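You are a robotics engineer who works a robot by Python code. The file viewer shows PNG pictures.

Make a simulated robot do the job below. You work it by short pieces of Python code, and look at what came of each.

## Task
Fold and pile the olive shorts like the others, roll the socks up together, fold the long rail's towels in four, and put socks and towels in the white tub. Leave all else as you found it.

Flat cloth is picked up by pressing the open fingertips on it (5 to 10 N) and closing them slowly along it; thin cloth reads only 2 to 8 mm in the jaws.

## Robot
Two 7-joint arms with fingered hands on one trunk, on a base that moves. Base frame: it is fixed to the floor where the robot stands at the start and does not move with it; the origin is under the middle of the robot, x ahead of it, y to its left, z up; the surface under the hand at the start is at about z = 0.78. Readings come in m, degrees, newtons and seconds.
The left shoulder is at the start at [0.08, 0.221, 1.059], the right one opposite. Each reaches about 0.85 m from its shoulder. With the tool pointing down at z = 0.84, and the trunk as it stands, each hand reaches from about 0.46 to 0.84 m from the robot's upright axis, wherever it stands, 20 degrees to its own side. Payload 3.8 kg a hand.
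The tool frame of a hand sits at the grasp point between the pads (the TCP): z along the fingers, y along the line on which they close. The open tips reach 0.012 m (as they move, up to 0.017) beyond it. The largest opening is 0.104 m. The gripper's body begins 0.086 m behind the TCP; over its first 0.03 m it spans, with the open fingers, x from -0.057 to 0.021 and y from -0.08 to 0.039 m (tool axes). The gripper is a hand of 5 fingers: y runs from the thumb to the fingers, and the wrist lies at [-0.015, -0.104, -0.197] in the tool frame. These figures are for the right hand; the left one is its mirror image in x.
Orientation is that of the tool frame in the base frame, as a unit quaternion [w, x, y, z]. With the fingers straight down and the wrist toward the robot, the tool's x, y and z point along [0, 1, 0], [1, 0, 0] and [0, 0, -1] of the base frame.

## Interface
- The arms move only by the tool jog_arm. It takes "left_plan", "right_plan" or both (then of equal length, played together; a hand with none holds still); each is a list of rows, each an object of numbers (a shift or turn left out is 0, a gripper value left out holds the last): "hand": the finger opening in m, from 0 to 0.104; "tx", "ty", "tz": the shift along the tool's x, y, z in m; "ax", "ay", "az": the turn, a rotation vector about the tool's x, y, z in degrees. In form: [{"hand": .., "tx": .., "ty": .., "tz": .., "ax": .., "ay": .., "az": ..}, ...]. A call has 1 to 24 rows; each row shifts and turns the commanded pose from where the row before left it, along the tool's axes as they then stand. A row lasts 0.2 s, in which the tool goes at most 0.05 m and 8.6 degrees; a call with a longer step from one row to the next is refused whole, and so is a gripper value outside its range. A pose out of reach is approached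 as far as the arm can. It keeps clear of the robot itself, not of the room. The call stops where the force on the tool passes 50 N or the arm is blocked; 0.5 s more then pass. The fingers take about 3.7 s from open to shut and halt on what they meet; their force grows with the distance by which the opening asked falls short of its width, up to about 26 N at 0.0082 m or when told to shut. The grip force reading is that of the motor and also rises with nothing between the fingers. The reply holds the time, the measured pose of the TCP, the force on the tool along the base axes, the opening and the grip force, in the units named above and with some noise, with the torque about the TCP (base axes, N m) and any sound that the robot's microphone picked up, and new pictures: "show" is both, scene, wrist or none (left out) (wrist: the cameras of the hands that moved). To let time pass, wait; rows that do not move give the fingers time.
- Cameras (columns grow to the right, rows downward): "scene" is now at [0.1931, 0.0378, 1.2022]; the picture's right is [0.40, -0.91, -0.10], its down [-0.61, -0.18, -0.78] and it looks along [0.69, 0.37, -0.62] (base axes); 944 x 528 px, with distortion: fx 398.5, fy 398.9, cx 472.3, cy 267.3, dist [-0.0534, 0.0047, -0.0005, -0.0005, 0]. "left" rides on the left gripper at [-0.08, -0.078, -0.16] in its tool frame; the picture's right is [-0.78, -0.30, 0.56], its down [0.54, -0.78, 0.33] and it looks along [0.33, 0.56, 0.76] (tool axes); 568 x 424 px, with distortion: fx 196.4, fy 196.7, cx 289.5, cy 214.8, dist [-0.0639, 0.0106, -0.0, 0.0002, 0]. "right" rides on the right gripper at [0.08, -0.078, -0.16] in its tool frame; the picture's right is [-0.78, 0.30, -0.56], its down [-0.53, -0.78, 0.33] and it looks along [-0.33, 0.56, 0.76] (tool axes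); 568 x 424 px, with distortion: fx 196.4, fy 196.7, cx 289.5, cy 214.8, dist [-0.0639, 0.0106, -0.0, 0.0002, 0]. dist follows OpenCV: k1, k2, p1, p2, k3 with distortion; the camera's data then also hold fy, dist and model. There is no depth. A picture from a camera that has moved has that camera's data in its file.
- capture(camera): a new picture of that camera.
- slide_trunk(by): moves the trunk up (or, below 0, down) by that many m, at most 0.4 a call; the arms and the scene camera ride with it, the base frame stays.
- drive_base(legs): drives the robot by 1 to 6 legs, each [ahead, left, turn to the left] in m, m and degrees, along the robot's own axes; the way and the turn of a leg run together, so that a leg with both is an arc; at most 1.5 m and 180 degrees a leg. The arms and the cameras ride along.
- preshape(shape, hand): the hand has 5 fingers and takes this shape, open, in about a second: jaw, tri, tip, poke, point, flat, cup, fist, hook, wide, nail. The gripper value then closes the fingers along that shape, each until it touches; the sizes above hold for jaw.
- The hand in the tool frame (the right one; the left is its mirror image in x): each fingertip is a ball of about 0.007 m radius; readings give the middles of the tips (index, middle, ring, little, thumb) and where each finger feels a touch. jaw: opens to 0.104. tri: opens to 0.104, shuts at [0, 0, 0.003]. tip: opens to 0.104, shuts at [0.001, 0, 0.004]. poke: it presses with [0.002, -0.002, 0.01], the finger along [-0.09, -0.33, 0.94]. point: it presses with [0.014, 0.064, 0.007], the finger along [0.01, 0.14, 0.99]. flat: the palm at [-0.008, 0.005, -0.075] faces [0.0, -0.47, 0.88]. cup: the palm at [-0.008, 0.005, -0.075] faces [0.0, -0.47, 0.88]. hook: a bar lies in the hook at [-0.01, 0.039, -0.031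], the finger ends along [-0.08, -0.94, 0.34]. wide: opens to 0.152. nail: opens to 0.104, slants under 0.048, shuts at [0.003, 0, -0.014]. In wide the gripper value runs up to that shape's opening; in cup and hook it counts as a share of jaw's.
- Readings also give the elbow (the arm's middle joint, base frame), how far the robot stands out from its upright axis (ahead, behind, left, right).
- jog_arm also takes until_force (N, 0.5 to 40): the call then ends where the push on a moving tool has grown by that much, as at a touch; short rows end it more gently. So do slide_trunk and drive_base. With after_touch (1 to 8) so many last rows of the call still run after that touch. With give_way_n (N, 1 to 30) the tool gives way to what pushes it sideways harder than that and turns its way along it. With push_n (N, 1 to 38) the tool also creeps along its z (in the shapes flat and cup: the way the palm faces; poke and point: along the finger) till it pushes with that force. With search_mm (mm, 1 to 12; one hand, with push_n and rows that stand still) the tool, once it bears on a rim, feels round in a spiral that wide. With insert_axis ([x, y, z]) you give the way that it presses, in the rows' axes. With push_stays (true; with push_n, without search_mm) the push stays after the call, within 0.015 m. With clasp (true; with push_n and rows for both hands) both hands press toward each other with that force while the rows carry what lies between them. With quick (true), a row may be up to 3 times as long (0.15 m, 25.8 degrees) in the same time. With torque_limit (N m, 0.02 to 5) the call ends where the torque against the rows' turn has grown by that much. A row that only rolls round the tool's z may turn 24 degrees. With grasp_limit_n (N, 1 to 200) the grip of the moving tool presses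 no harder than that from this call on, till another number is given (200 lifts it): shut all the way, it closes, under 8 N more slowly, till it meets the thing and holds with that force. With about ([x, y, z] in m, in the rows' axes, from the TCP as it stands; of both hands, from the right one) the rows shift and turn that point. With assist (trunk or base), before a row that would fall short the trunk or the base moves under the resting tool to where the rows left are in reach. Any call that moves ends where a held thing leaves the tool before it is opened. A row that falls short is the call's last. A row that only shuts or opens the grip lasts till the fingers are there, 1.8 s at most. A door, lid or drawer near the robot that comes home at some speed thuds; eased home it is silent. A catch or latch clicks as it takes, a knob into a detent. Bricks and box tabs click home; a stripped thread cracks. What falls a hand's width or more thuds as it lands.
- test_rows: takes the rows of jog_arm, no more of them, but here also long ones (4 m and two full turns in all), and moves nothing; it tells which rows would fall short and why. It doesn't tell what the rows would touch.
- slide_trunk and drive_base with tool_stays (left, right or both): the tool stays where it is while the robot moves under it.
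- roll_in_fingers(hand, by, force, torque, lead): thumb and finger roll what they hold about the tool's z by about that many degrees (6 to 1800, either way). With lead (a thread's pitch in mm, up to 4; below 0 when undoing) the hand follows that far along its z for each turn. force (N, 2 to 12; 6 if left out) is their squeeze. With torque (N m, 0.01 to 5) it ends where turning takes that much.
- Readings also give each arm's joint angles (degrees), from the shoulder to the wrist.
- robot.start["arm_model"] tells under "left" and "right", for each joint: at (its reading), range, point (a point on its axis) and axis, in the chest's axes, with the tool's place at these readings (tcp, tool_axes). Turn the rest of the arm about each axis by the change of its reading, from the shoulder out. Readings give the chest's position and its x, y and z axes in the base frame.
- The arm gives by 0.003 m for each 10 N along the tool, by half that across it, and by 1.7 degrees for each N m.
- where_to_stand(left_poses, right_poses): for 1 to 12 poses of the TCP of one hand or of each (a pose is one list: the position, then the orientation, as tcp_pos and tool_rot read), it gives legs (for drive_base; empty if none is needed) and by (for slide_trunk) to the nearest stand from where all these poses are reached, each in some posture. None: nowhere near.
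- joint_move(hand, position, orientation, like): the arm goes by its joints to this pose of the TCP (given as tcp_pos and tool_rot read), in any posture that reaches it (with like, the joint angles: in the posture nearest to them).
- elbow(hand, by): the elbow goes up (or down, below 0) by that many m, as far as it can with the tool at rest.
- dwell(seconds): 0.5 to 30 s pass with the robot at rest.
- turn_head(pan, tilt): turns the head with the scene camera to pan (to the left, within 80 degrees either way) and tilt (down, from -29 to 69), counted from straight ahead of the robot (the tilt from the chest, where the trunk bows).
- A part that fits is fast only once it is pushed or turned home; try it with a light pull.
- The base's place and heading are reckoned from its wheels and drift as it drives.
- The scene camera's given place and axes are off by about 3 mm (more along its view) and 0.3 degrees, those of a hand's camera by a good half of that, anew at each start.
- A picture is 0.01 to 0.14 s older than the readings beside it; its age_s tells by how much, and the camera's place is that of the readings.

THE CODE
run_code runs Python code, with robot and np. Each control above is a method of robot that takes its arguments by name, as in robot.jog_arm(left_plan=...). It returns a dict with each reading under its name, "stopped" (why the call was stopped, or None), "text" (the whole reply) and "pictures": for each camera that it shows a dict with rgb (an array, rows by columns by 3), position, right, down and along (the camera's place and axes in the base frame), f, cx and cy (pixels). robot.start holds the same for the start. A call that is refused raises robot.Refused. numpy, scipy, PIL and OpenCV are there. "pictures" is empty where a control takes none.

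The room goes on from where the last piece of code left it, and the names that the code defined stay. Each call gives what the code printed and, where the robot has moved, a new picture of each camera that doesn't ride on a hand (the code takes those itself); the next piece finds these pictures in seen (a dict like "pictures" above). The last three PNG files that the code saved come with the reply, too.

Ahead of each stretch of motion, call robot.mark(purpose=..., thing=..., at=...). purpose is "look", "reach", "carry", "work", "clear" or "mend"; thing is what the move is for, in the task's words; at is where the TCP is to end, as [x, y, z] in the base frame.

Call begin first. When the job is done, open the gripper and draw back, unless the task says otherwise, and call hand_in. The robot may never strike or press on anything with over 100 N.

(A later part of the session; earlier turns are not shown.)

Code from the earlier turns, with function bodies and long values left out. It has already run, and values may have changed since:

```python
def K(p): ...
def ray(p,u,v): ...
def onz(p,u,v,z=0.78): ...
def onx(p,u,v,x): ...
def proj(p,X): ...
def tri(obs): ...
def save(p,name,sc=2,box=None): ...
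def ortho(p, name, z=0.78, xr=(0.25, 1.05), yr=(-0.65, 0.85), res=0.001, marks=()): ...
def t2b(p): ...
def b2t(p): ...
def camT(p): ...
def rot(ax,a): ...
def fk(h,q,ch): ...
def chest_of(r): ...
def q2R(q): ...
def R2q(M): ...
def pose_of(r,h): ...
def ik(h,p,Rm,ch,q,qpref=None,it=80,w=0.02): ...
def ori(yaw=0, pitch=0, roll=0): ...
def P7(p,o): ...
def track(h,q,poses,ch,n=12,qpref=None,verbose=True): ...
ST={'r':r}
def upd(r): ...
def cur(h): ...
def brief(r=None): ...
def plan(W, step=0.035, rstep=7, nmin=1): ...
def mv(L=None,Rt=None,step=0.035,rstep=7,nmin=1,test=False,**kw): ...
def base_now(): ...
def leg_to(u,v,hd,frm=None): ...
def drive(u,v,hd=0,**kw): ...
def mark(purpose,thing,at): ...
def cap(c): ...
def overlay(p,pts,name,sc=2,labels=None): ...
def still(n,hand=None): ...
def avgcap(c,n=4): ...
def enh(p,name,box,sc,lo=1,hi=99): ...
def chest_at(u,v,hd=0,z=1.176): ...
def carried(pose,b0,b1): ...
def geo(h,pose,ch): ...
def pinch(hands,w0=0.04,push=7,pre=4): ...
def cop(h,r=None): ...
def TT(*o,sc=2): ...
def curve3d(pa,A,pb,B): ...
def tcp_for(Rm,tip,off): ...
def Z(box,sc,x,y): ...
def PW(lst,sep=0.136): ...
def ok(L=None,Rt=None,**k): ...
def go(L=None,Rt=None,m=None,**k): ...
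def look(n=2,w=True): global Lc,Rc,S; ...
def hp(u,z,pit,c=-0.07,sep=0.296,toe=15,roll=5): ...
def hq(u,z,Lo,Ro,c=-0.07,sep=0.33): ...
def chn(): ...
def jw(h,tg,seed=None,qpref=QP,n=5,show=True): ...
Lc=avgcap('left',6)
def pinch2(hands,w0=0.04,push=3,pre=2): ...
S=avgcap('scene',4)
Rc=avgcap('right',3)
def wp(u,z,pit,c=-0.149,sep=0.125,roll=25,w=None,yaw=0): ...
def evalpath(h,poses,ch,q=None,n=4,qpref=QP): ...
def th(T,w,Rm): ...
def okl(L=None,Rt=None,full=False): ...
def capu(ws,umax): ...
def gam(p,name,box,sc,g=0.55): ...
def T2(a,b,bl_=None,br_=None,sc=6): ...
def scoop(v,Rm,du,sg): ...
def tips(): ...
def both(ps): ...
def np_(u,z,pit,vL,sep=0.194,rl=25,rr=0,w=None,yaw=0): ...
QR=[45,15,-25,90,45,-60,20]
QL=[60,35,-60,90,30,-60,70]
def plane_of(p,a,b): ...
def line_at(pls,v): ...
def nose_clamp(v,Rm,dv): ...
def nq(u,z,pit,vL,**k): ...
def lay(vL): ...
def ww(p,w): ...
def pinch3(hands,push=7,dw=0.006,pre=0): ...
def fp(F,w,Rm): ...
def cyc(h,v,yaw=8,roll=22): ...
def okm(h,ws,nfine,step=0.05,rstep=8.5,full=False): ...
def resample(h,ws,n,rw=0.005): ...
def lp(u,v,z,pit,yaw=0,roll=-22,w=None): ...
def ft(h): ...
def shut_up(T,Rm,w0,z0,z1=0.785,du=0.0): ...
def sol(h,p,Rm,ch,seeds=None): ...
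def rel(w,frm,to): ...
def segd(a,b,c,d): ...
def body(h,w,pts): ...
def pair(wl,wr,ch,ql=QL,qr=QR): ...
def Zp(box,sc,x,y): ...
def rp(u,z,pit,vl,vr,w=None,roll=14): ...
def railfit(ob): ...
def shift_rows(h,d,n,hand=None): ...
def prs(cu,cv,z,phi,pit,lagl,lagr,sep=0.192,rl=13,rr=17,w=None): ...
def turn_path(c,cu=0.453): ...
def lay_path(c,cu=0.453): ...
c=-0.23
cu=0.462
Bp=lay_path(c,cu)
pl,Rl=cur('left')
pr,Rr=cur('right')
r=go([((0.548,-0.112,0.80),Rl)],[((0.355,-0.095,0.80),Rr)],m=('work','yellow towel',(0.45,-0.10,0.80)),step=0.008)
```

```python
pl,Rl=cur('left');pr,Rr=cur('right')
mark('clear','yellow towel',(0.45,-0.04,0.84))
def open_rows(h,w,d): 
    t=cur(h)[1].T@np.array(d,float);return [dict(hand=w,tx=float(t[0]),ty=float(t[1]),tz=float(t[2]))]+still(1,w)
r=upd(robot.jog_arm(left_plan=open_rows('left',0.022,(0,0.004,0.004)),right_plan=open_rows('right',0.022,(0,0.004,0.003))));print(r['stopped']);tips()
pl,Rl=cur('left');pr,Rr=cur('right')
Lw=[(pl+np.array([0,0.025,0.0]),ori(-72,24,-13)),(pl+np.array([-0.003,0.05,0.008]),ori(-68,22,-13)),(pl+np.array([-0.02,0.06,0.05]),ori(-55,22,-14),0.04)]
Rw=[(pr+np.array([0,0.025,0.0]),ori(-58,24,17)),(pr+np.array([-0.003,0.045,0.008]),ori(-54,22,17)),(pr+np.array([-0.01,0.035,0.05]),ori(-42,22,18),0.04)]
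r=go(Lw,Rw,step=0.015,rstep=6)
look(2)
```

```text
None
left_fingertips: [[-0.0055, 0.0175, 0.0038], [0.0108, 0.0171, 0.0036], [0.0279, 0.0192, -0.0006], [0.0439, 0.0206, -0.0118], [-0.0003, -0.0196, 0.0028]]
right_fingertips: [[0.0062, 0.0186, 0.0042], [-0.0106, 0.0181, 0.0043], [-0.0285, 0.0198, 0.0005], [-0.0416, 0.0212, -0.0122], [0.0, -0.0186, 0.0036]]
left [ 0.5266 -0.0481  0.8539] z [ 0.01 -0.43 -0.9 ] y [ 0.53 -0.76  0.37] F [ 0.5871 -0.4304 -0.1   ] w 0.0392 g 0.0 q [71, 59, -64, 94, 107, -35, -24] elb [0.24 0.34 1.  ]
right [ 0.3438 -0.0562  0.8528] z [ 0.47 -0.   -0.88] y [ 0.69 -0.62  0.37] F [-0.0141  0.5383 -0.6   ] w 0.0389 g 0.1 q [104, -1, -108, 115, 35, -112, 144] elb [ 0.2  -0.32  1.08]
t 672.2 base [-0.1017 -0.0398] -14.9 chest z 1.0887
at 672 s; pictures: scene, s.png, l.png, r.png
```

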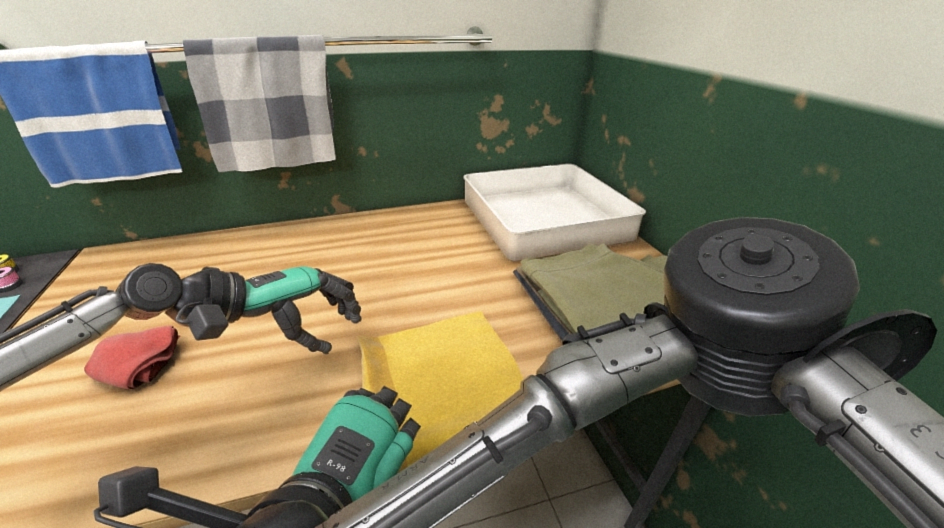

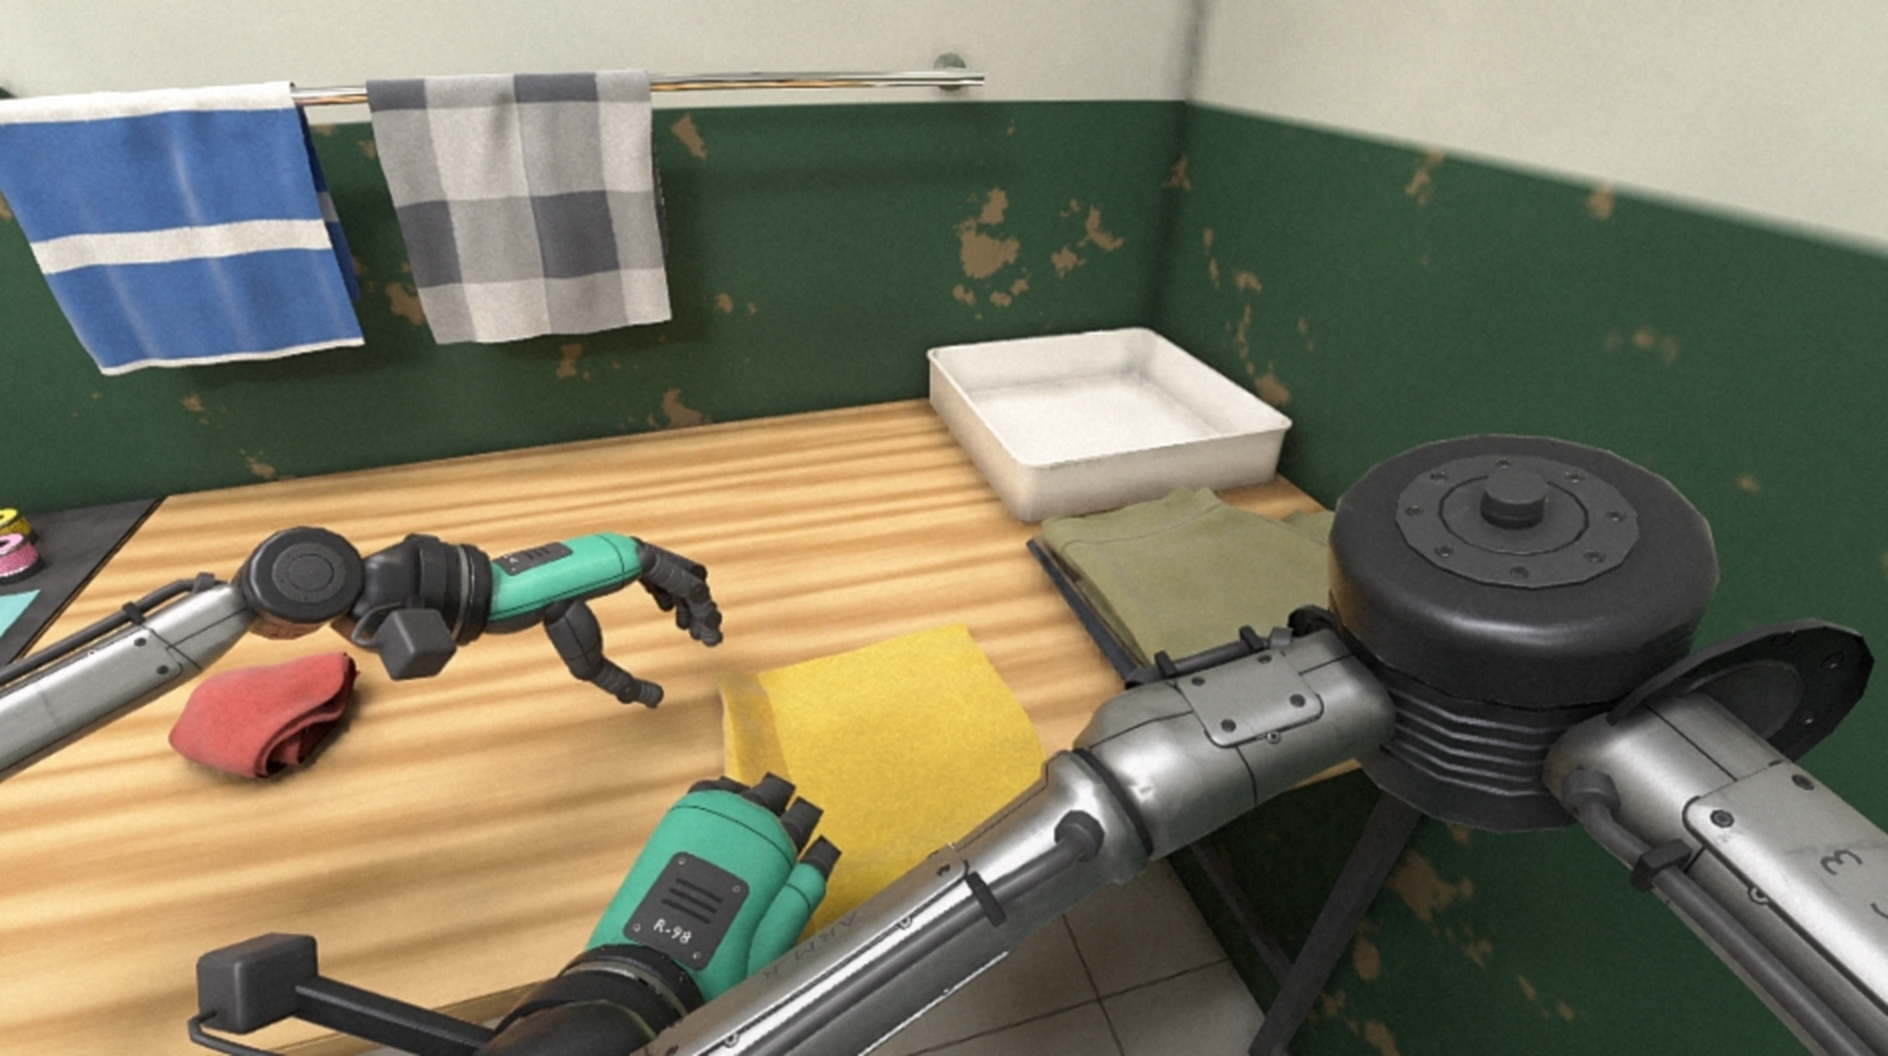

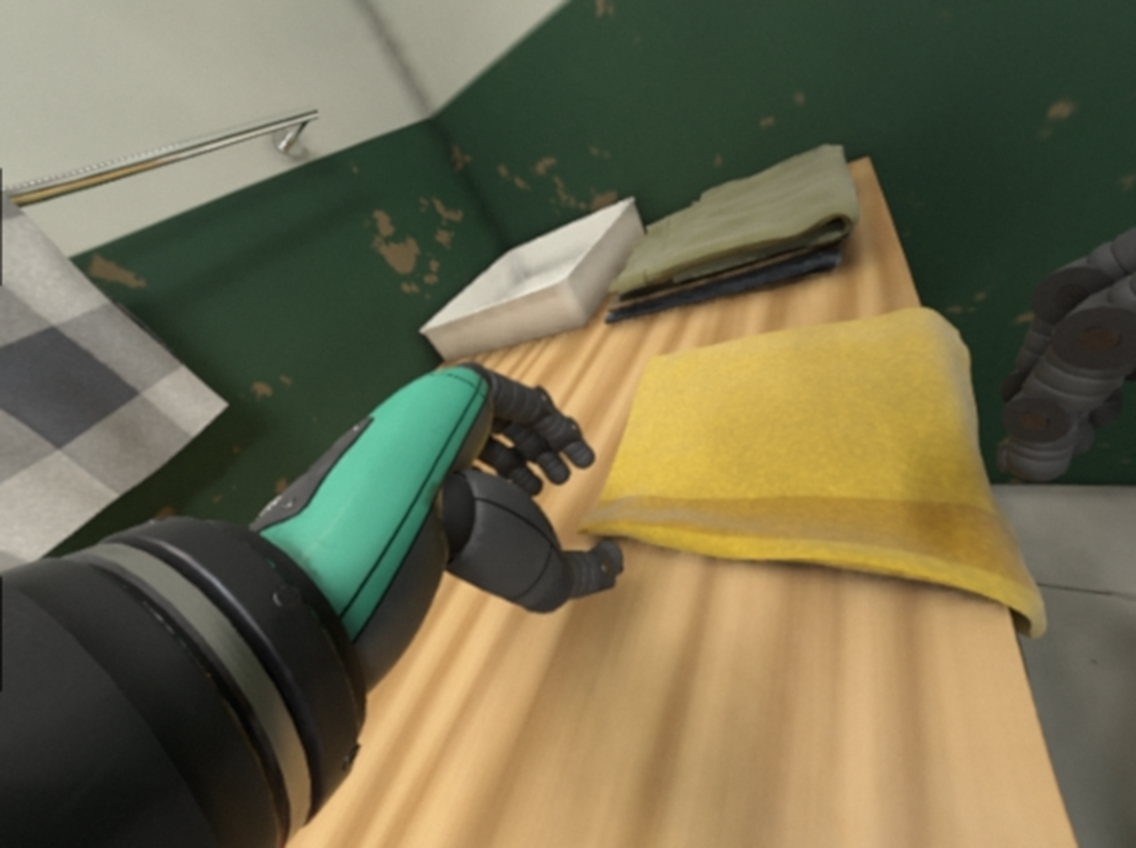

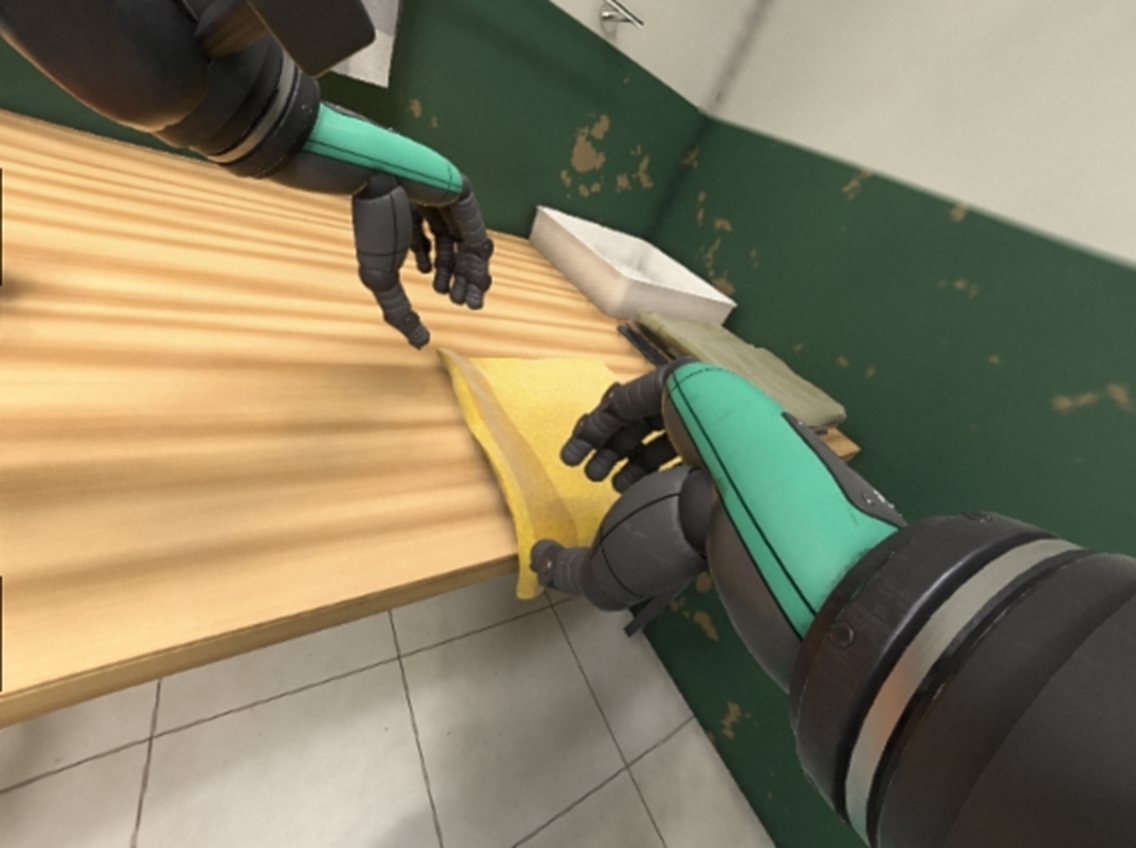

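```python
TT((Lc,1040,636),(Rc,530,600));TT((Lc,580,530),(Rc,439,348),(S,719,675))
OLc=ori(0,66,-20);ORc=ori(0,66,20)
Lw=[lp(0.47,-0.045,0.875,24,-40,-16,0.06),lp(0.40,-0.045,0.875,28,-20,-18,0.07),lp(0.335,-0.06,0.85,42,-5,-20,0.072),th((0.295,-0.085,0.745),0.072,OLc)]
Rw=[lp(0.345,-0.14,0.875,24,-24,19,0.06),lp(0.345,-0.22,0.875,28,-8,20,0.07),lp(0.325,-0.27,0.85,42,0,20,0.072),th((0.295,-0.29,0.745),0.072,ORc)]
print(ok(Lw,Rw,step=0.035,rstep=7.5),len(plan({'left':Lw,'right':Rw},0.035,7.5)['left']))
print(evalpath('right',Rw,chn(),q=np.array(ST['r']['right_joint angles'],float),qpref=QR))
print(evalpath('left',Lw,chn(),q=np.array(ST['r']['left_joint angles'],float),qpref=QL))
```

```text
[ 0.3459 -0.0744  0.7339] [[-0.0, -1.4], [-0.9, 0.4]]
   [ 0.5793 -0.07    0.787 ] [[-0.7, 0.8], [1.1, 0.1], [-0.4, 0.1]]
left hand would fall short: row 7, 8, 9 (row 7: joint 4 at its end (1 is at the shoulder); short by 0.016 m and 4.0 degrees; another posture of the arm reaches the last pose; with assist the robot looks for a place from which the rows are in reach) 13
(np.float64(0.0), 2, 30, np.float64(-0.55), [[83, 34, -92, 136, 6, -95, 108], [55, 62, -64, 142, 5, -55, 85], [10, 72, -31, 138, -31, -24, 102], [-17, 18, -1, 116, -33, 30, 58]])
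(np.float64(0.0331), 2, -27, np.float64(0.32), [[63, 71, -59, 119, 64, -27, 29], [43, 74, -51, 142, 8, -47, 84], [17, 51, -57, 142, -50, -66, 95], [22, 43, -79, 120, -90, -80, 111]])
at 672 s; pictures: scene
```

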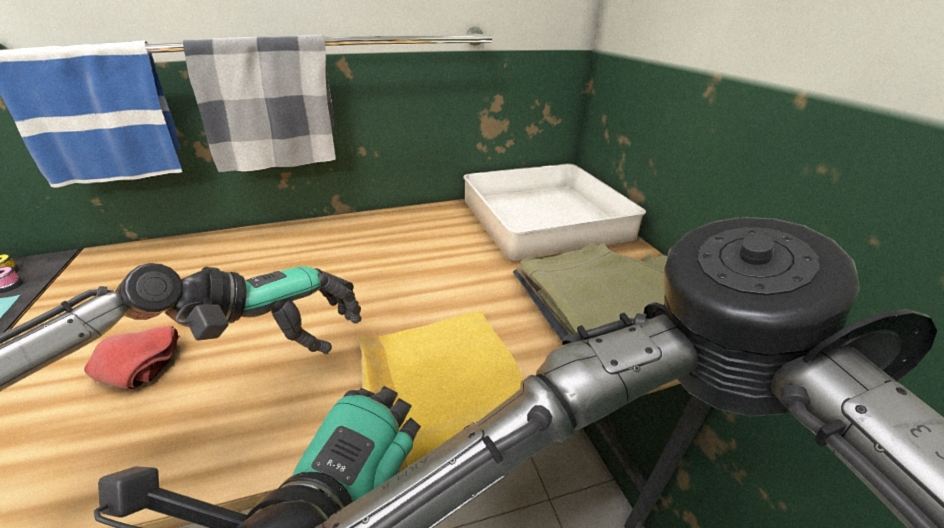

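```python
def f2(u,z,pit,c,sep=0.165,roll=20,w=None): return wp(u,z,pit,c,sep,roll,w)
c=-0.187
seqL=[lp(0.47,-0.045,0.90,24,-40,-16),lp(0.40,-0.045,0.88,30,-20,-20),lp(0.335,-0.06,0.84,50,-5,-22),th((0.30,-0.085,0.735),0.072,OLc)]
seqR=[lp(0.345,-0.14,0.90,24,-24,19),lp(0.345,-0.22,0.88,30,-8,20),lp(0.325,-0.27,0.84,50,0,20),th((0.30,-0.29,0.735),0.072,ORc)]
F=both([f2(0.358,0.795,66,c),f2(0.38,0.86,45,c),f2(0.46,0.885,10,c),f2(0.54,0.85,-15,c),f2(0.575,0.805,-25,c)])
for b in [(-0.102,-0.04,-15),(-0.08,-0.06,-8),(-0.05,-0.07,-5)]:
  for cz in (1.15,1.21):
    ch=chest_at(*b,cz)
    for h,s,f,qp in (('left',seqL,F[0],QL),('right',seqR,F[1],QL)):
        o=evalpath(h,s+f,ch,qpref=qp,n=3)
        print(b,cz,h,o[0],o[1],'q4',[q[3] for q in o[4]])
```

```text
(-0.102, -0.04, -15) 1.15 left 0.0 10 q4 [112, 133, 129, 103, 102, 125, 116, 78, 47]
(-0.102, -0.04, -15) 1.15 right 0.0618 2 q4 [130, 132, 120, 97, 96, 117, 98, 38, 4]
(-0.102, -0.04, -15) 1.21 left 0.0098 2 q4 [102, 121, 115, 85, 84, 112, 106, 65, 4]
(-0.102, -0.04, -15) 1.21 right 0.1046 2 q4 [121, 121, 106, 78, 77, 103, 88, 4, 4]
(-0.08, -0.06, -8) 1.15 left 0.0 10 q4 [112, 132, 129, 103, 102, 126, 116, 78, 46]
(-0.08, -0.06, -8) 1.15 right 0.0099 2 q4 [137, 141, 128, 103, 104, 126, 111, 65, 4]
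(-0.08, -0.06, -8) 1.21 left 0.0094 2 q4 [101, 121, 115, 86, 85, 113, 107, 65, 4]
(-0.08, -0.06, -8) 1.21 right 0.0482 2 q4 [127, 129, 113, 85, 86, 112, 101, 49, 4]
(-0.05, -0.07, -5) 1.15 left 0.0 7 q4 [116, 136, 131, 105, 104, 128, 121, 84, 57]
(-0.05, -0.07, -5) 1.15 right 0.0287 2 q4 [142, 142, 132, 107, 109, 132, 121, 80, 49]
(-0.05, -0.07, -5) 1.21 left 0.0 6 q4 [106, 124, 117, 88, 87, 115, 111, 72, 33]
(-0.05, -0.07, -5) 1.21 right 0.0033 8 q4 [132, 135, 118, 90, 91, 119, 111, 68, 13]
at 672 s; pictures: none, as the robot has not moved
```

```python
mark('reach','yellow towel',(0.35,-0.187,0.78))
r=upd(robot.slide_trunk(by=0.075));brief()
Lw=[lp(0.46,-0.045,0.905,24,-38,-16,0.06),lp(0.395,-0.045,0.88,30,-18,-20,0.07),lp(0.335,-0.06,0.835,48,-5,-22,0.074),th((0.30,-0.085,0.735),0.074,OLc)]
Rw=[lp(0.345,-0.14,0.905,24,-24,19,0.06),lp(0.345,-0.22,0.88,30,-8,20,0.07),lp(0.325,-0.27,0.835,48,0,20,0.074),th((0.30,-0.29,0.735),0.074,ORc)]
print(ok(Lw,Rw,step=0.035,rstep=7.5),len(plan({'left':Lw,'right':Rw},0.035,7.5)['left']))
look(2)
```

```text
left [ 0.5269 -0.0488  0.9275] z [ 0.01 -0.44 -0.9 ] y [ 0.54 -0.76  0.37] F [ 0.8685 -0.5345  0.5   ] w 0.0392 g 0.0 q [48, 42, -34, 86, 89, -52, -25] elb [0.21 0.3  1.01]
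right [ 0.3442 -0.0567  0.927 ] z [ 0.47 -0.01 -0.88] y [ 0.69 -0.62  0.38] F [-0.1182  0.257   0.    ] w 0.0389 g 0.1 q [73, 5, -92, 111, 6, -115, 118] elb [ 0.15 -0.33  1.04]
t 673.6 base [-0.1018 -0.0399] -14.9 chest z 1.168
left hand would fall short: row 12 (row 12: the arm would meet the robot's body; short by 0.004 m and 1.0 degrees; the last pose is in reach with the trunk moved by -0.05 m; with assist the robot looks for a place from which the rows are in reach) 12
at 674 s; pictures: scene, s.png, l.png, r.png
```

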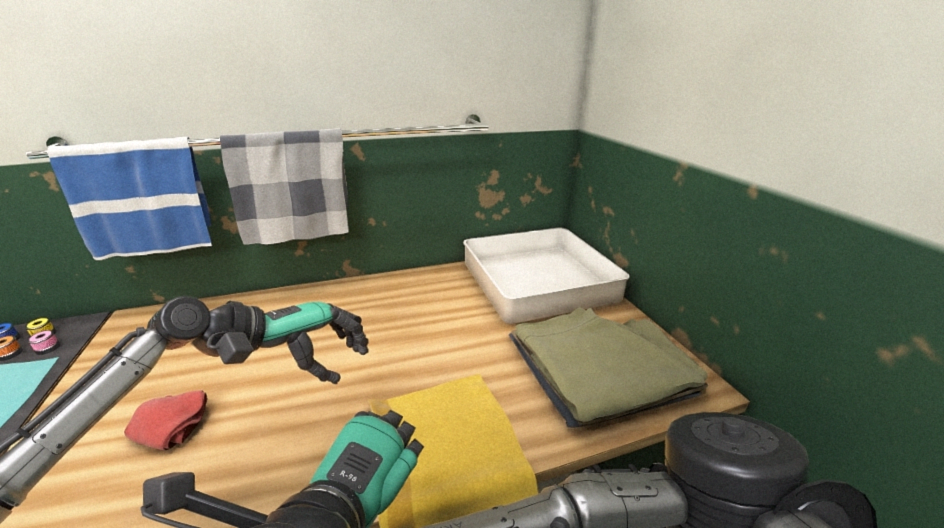

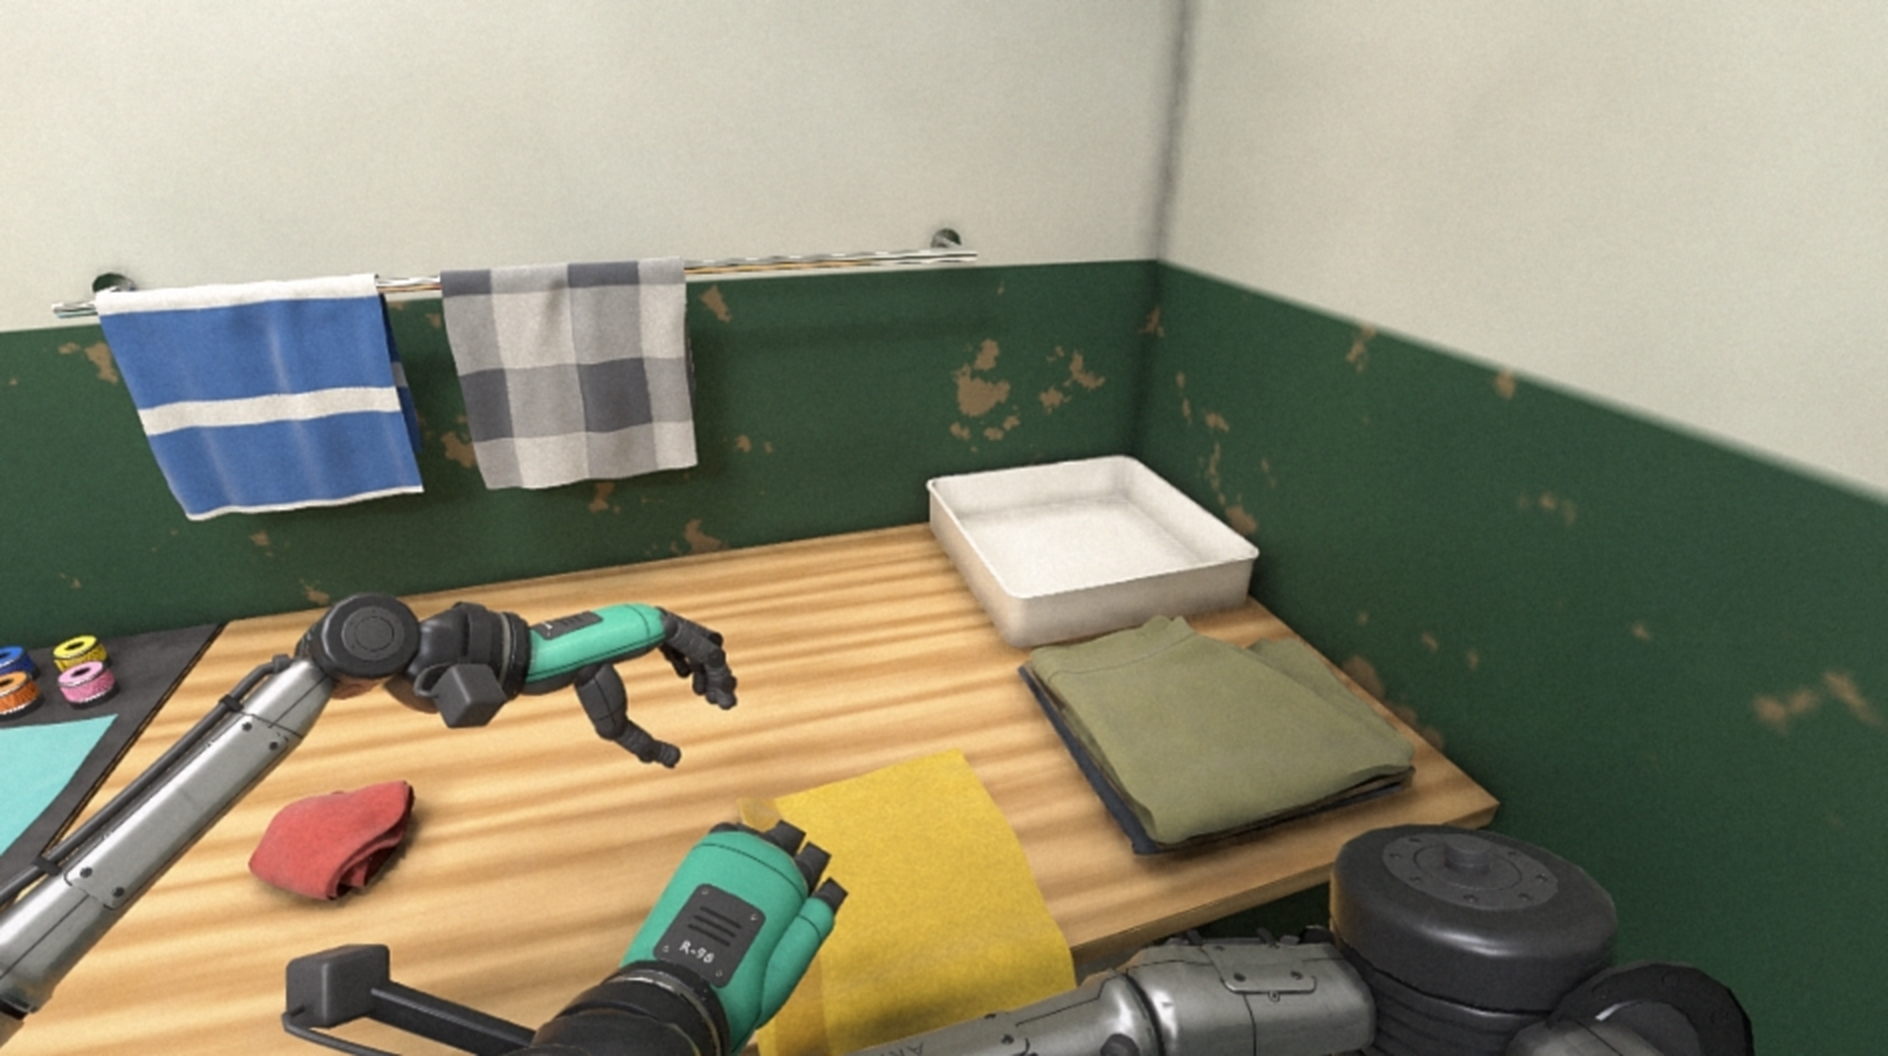

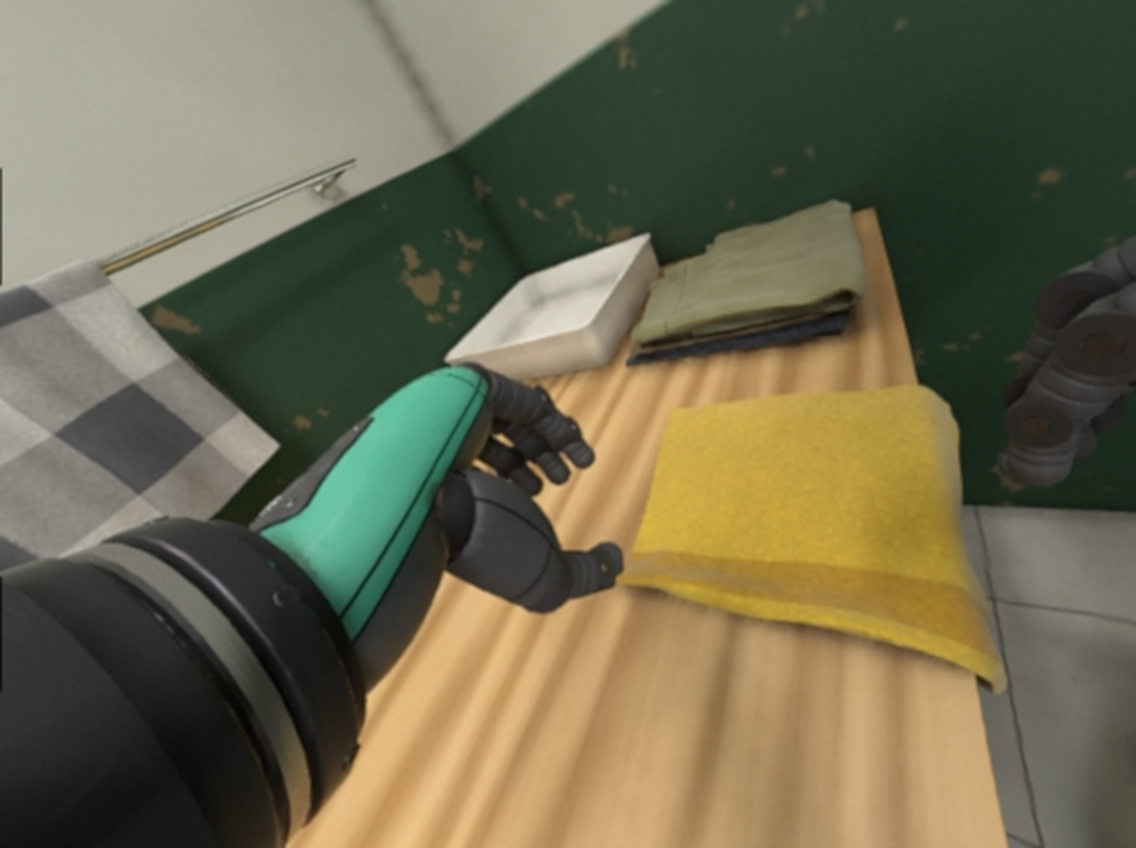

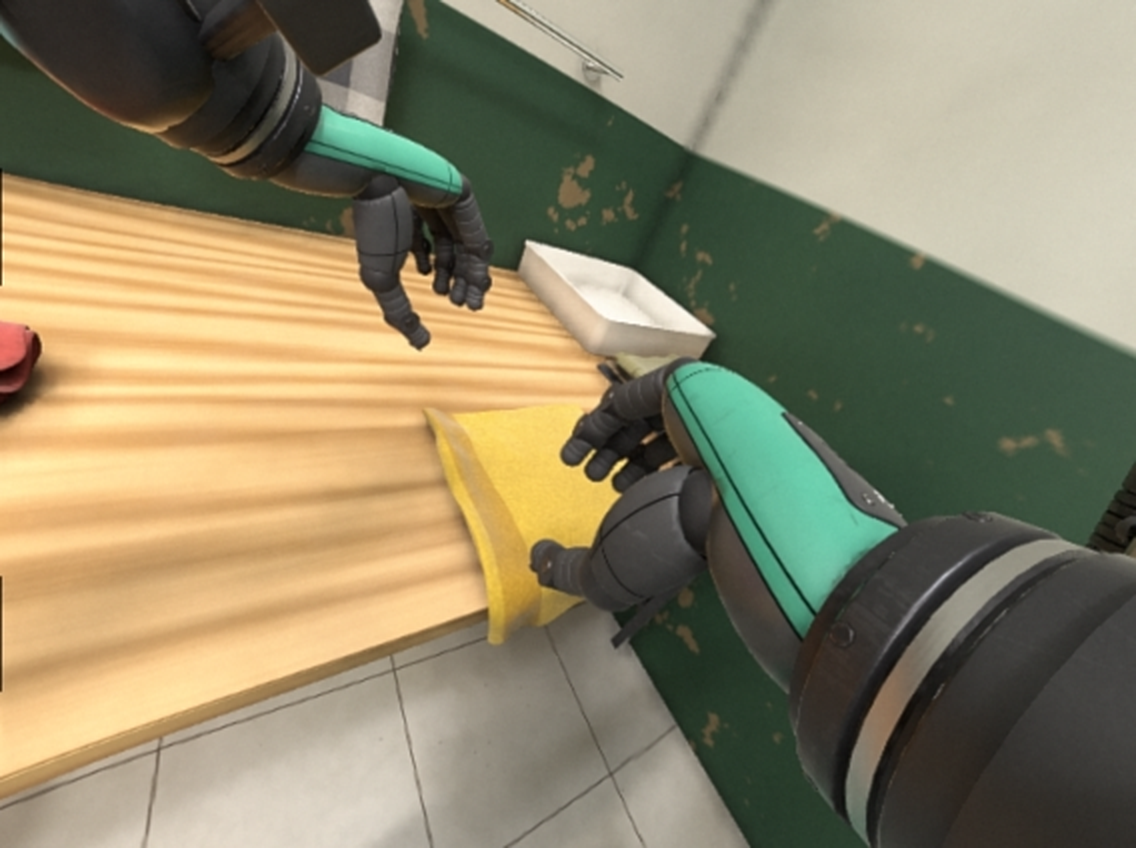

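```python
OLc=ori(0,66,-29);ORc=ori(0,66,20)
Lw=[lp(0.46,-0.045,0.905,24,-38,-16,0.06),lp(0.395,-0.045,0.88,30,-18,-22,0.07),lp(0.335,-0.055,0.835,48,-5,-27,0.076),th((0.303,-0.075,0.73),0.078,OLc)]
Rw=[lp(0.345,-0.14,0.905,24,-24,19,0.06),lp(0.345,-0.22,0.88,30,-8,20,0.07),lp(0.325,-0.27,0.835,48,0,20,0.076),th((0.303,-0.29,0.733),0.078,ORc)]
r=go(Lw,Rw,m=('reach','yellow towel',(0.36,-0.187,0.78)),step=0.035,rstep=7.5)
if r:
    upd(robot.turn_head(pan=-3,tilt=35));look(3)
```

```text
left [ 0.3212 -0.0711  0.7747] z [ 0.8  -0.49 -0.35] y [ 0.4  -0.    0.92] F [ 0.8262  1.0805 -0.6   ] w 0.0781 g 0.0 q [-19, 13, -25, 97, 28, 42, -16] elb [-0.09  0.24  0.89]
right [ 0.32   -0.2902  0.7776] z [ 0.86  0.34 -0.38] y [ 0.4  -0.    0.92] F [-0.0835  0.3508 -1.4   ] w 0.0784 g 0.1 q [51, 52, -108, 91, -99, -69, 167] elb [-0.04 -0.51  1.01]
t 677.6 base [-0.1016 -0.0398] -14.9 chest z 1.1684
at 679 s; pictures: scene, s.png, l.png, r.png
```

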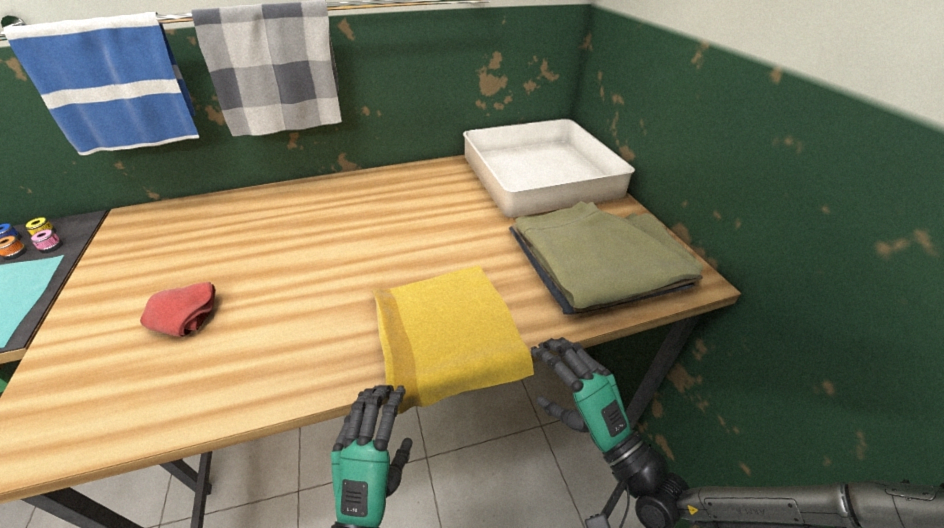

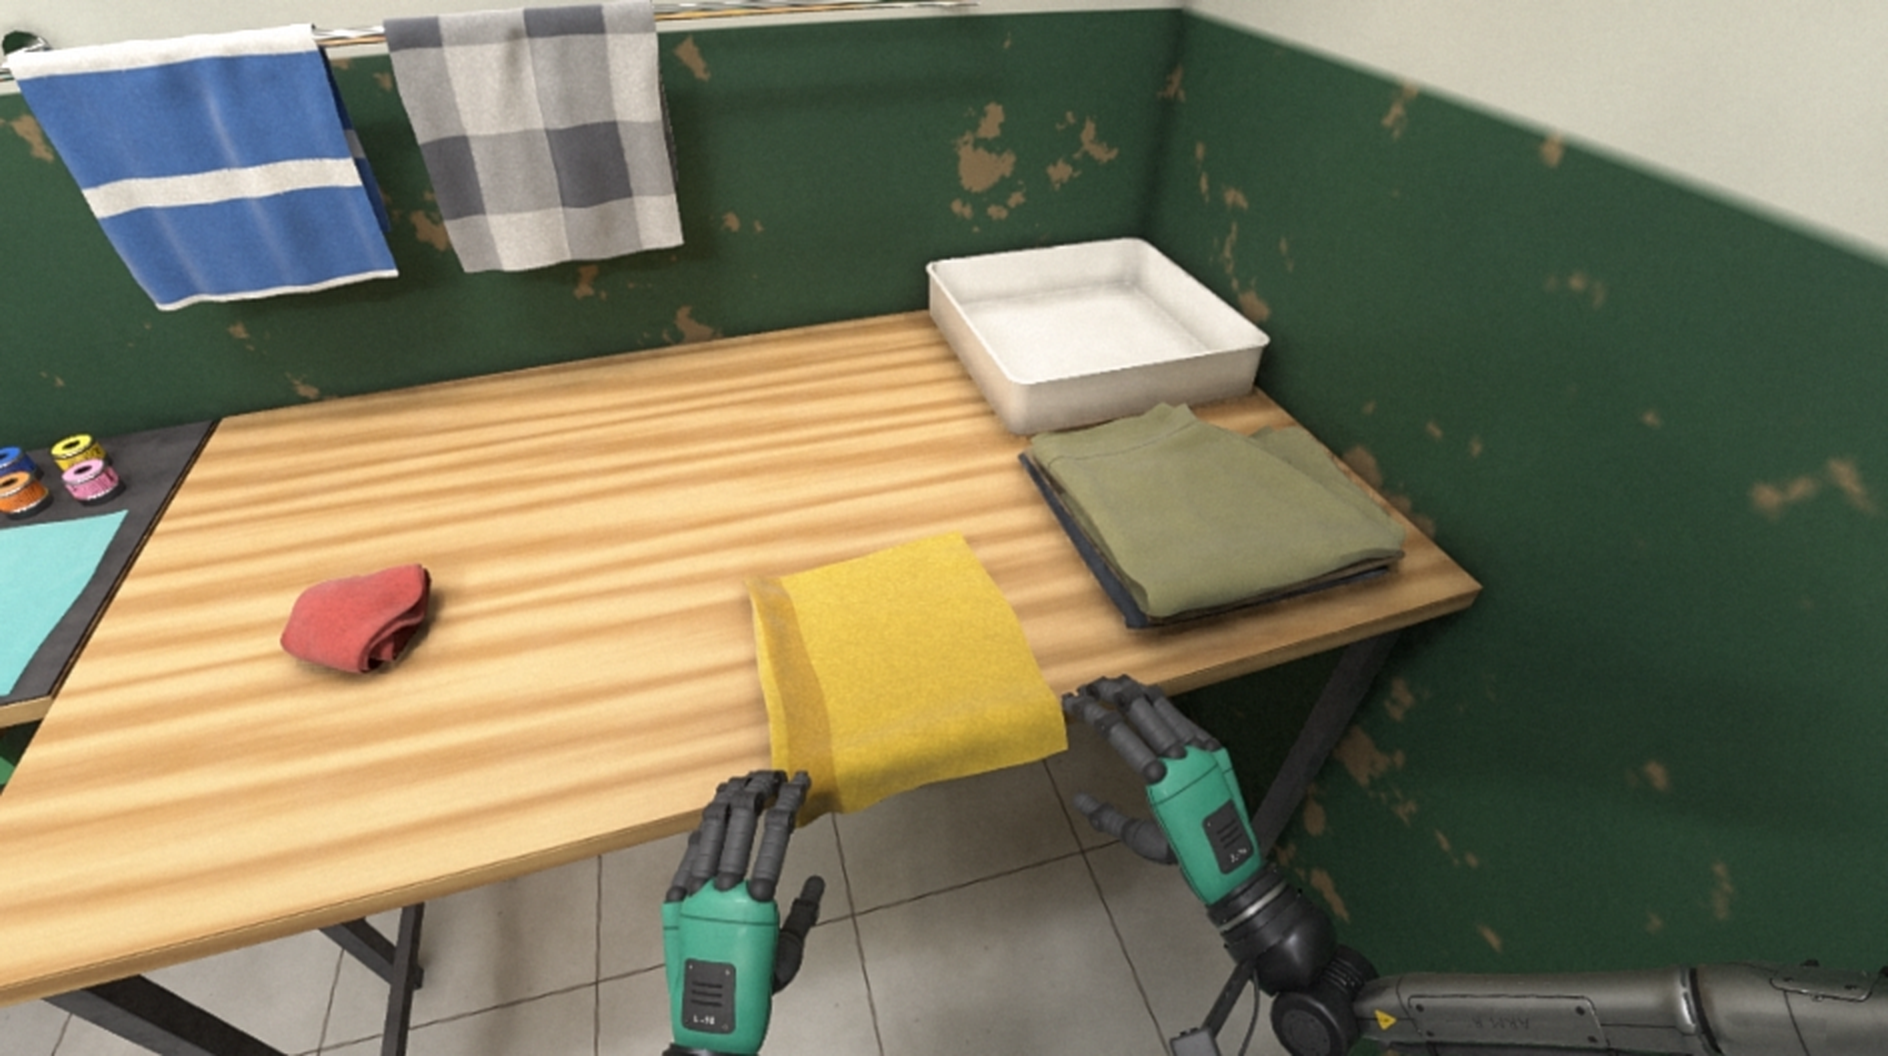

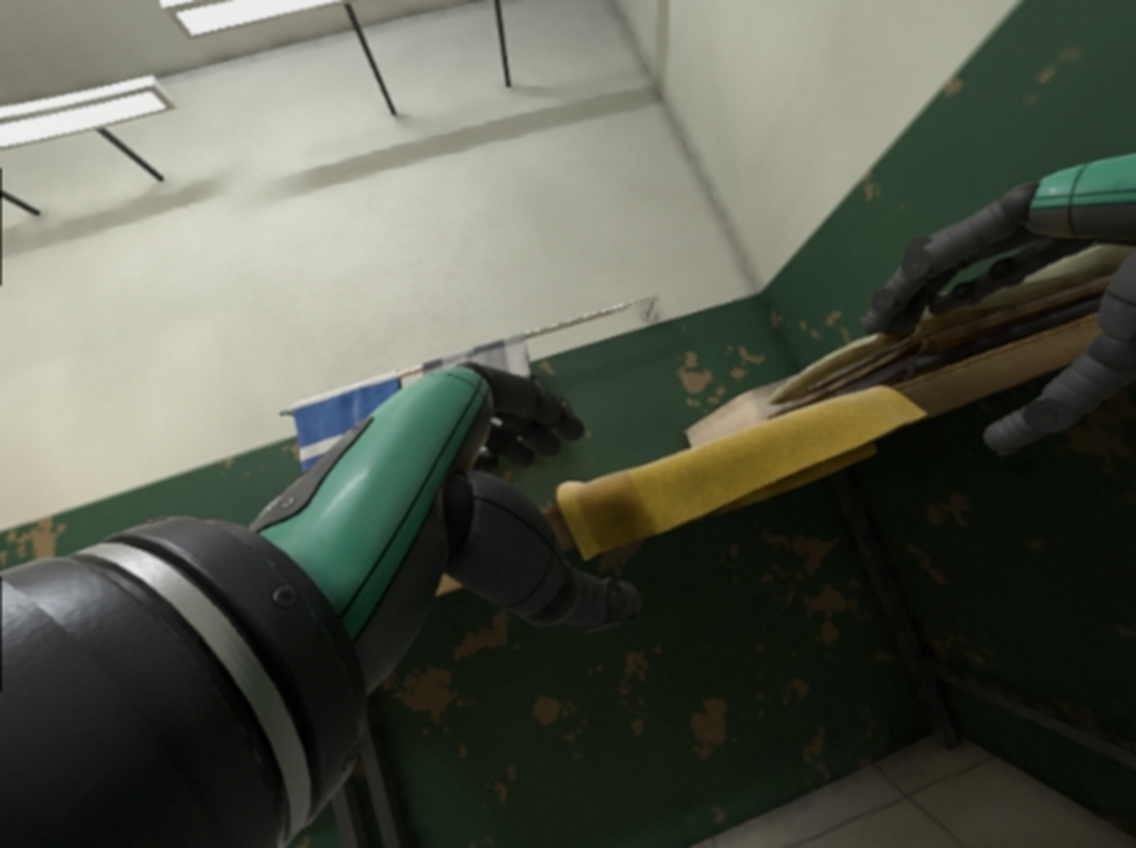

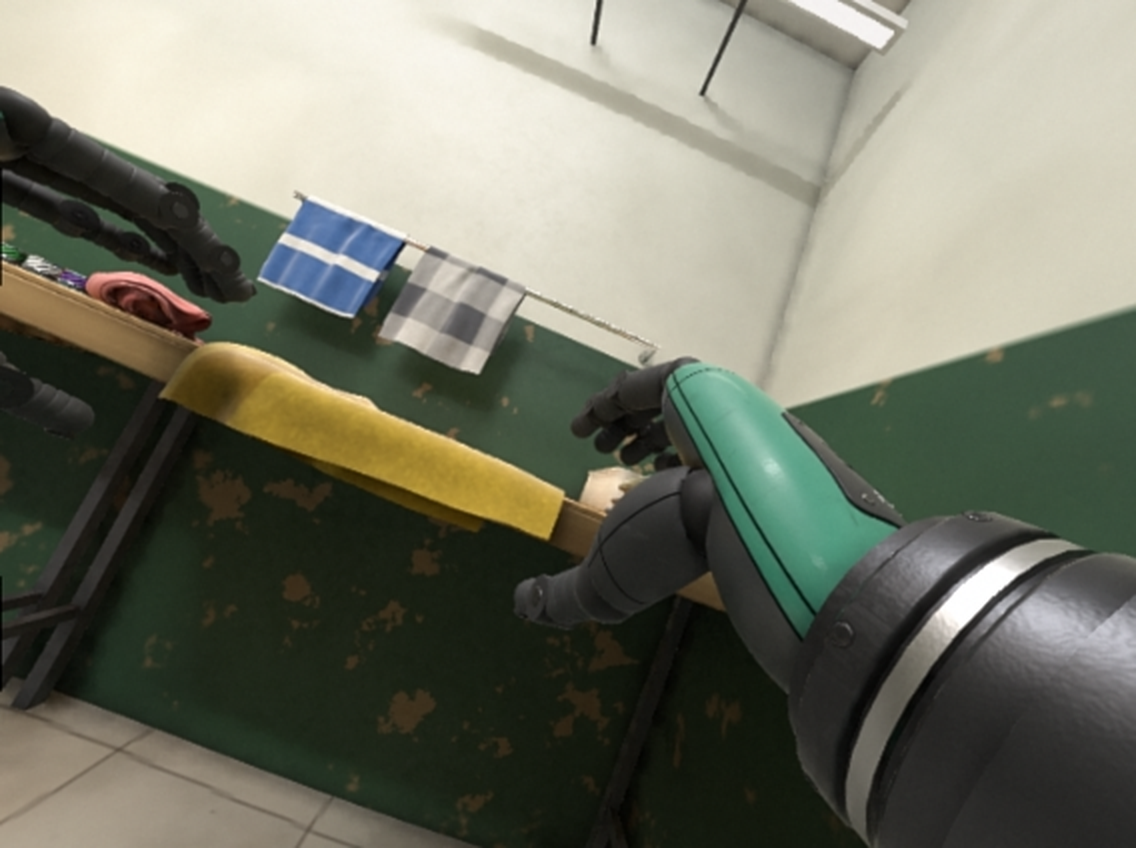

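```python
print('top hem corner');TT((Lc,927,415),(Rc,549,540),(S,1067,748))
print('lower hem corner');TT((Lc,876,451),(Rc,478,530))
print('fold corner');TT((Lc,586,559),(Rc,160,396))
for x,y in [(960,534),(746,580),(780,580)]: print(onz(S,x/2,y/2,0.783))
for x,y in [(1480,586),(1300,650),(650,815),(300,905)]: print(onz(S,x/2,y/2,0.778))
ortho(S,'o.png',0.781,(0.28,0.66),(-0.42,0.0),0.0005);gam(Rc,'b.png',(70,150,310,290),6,0.55)
```

```text
top hem corner
   [ 0.3455 -0.2881  0.7547] [[1.8, 1.2], [-0.0, -1.8], [-0.1, -0.4]]
lower hem corner
   [ 0.353  -0.2506  0.7448] [[0.9, 1.5], [0.7, -1.7]]
fold corner
   [ 0.346  -0.0627  0.7451] [[0.5, 1.5], [0.9, -1.3]]
[ 0.5835 -0.2778  0.783 ]
[ 0.5826 -0.0693  0.783 ]
[ 0.5732 -0.0993  0.783 ]
[ 0.3695 -0.7281  0.778 ]
[ 0.358 -0.512  0.778]
[0.3701 0.0286 0.778 ]
[0.3692 0.26   0.778 ]
at 679 s; pictures: o.png, b.png
```

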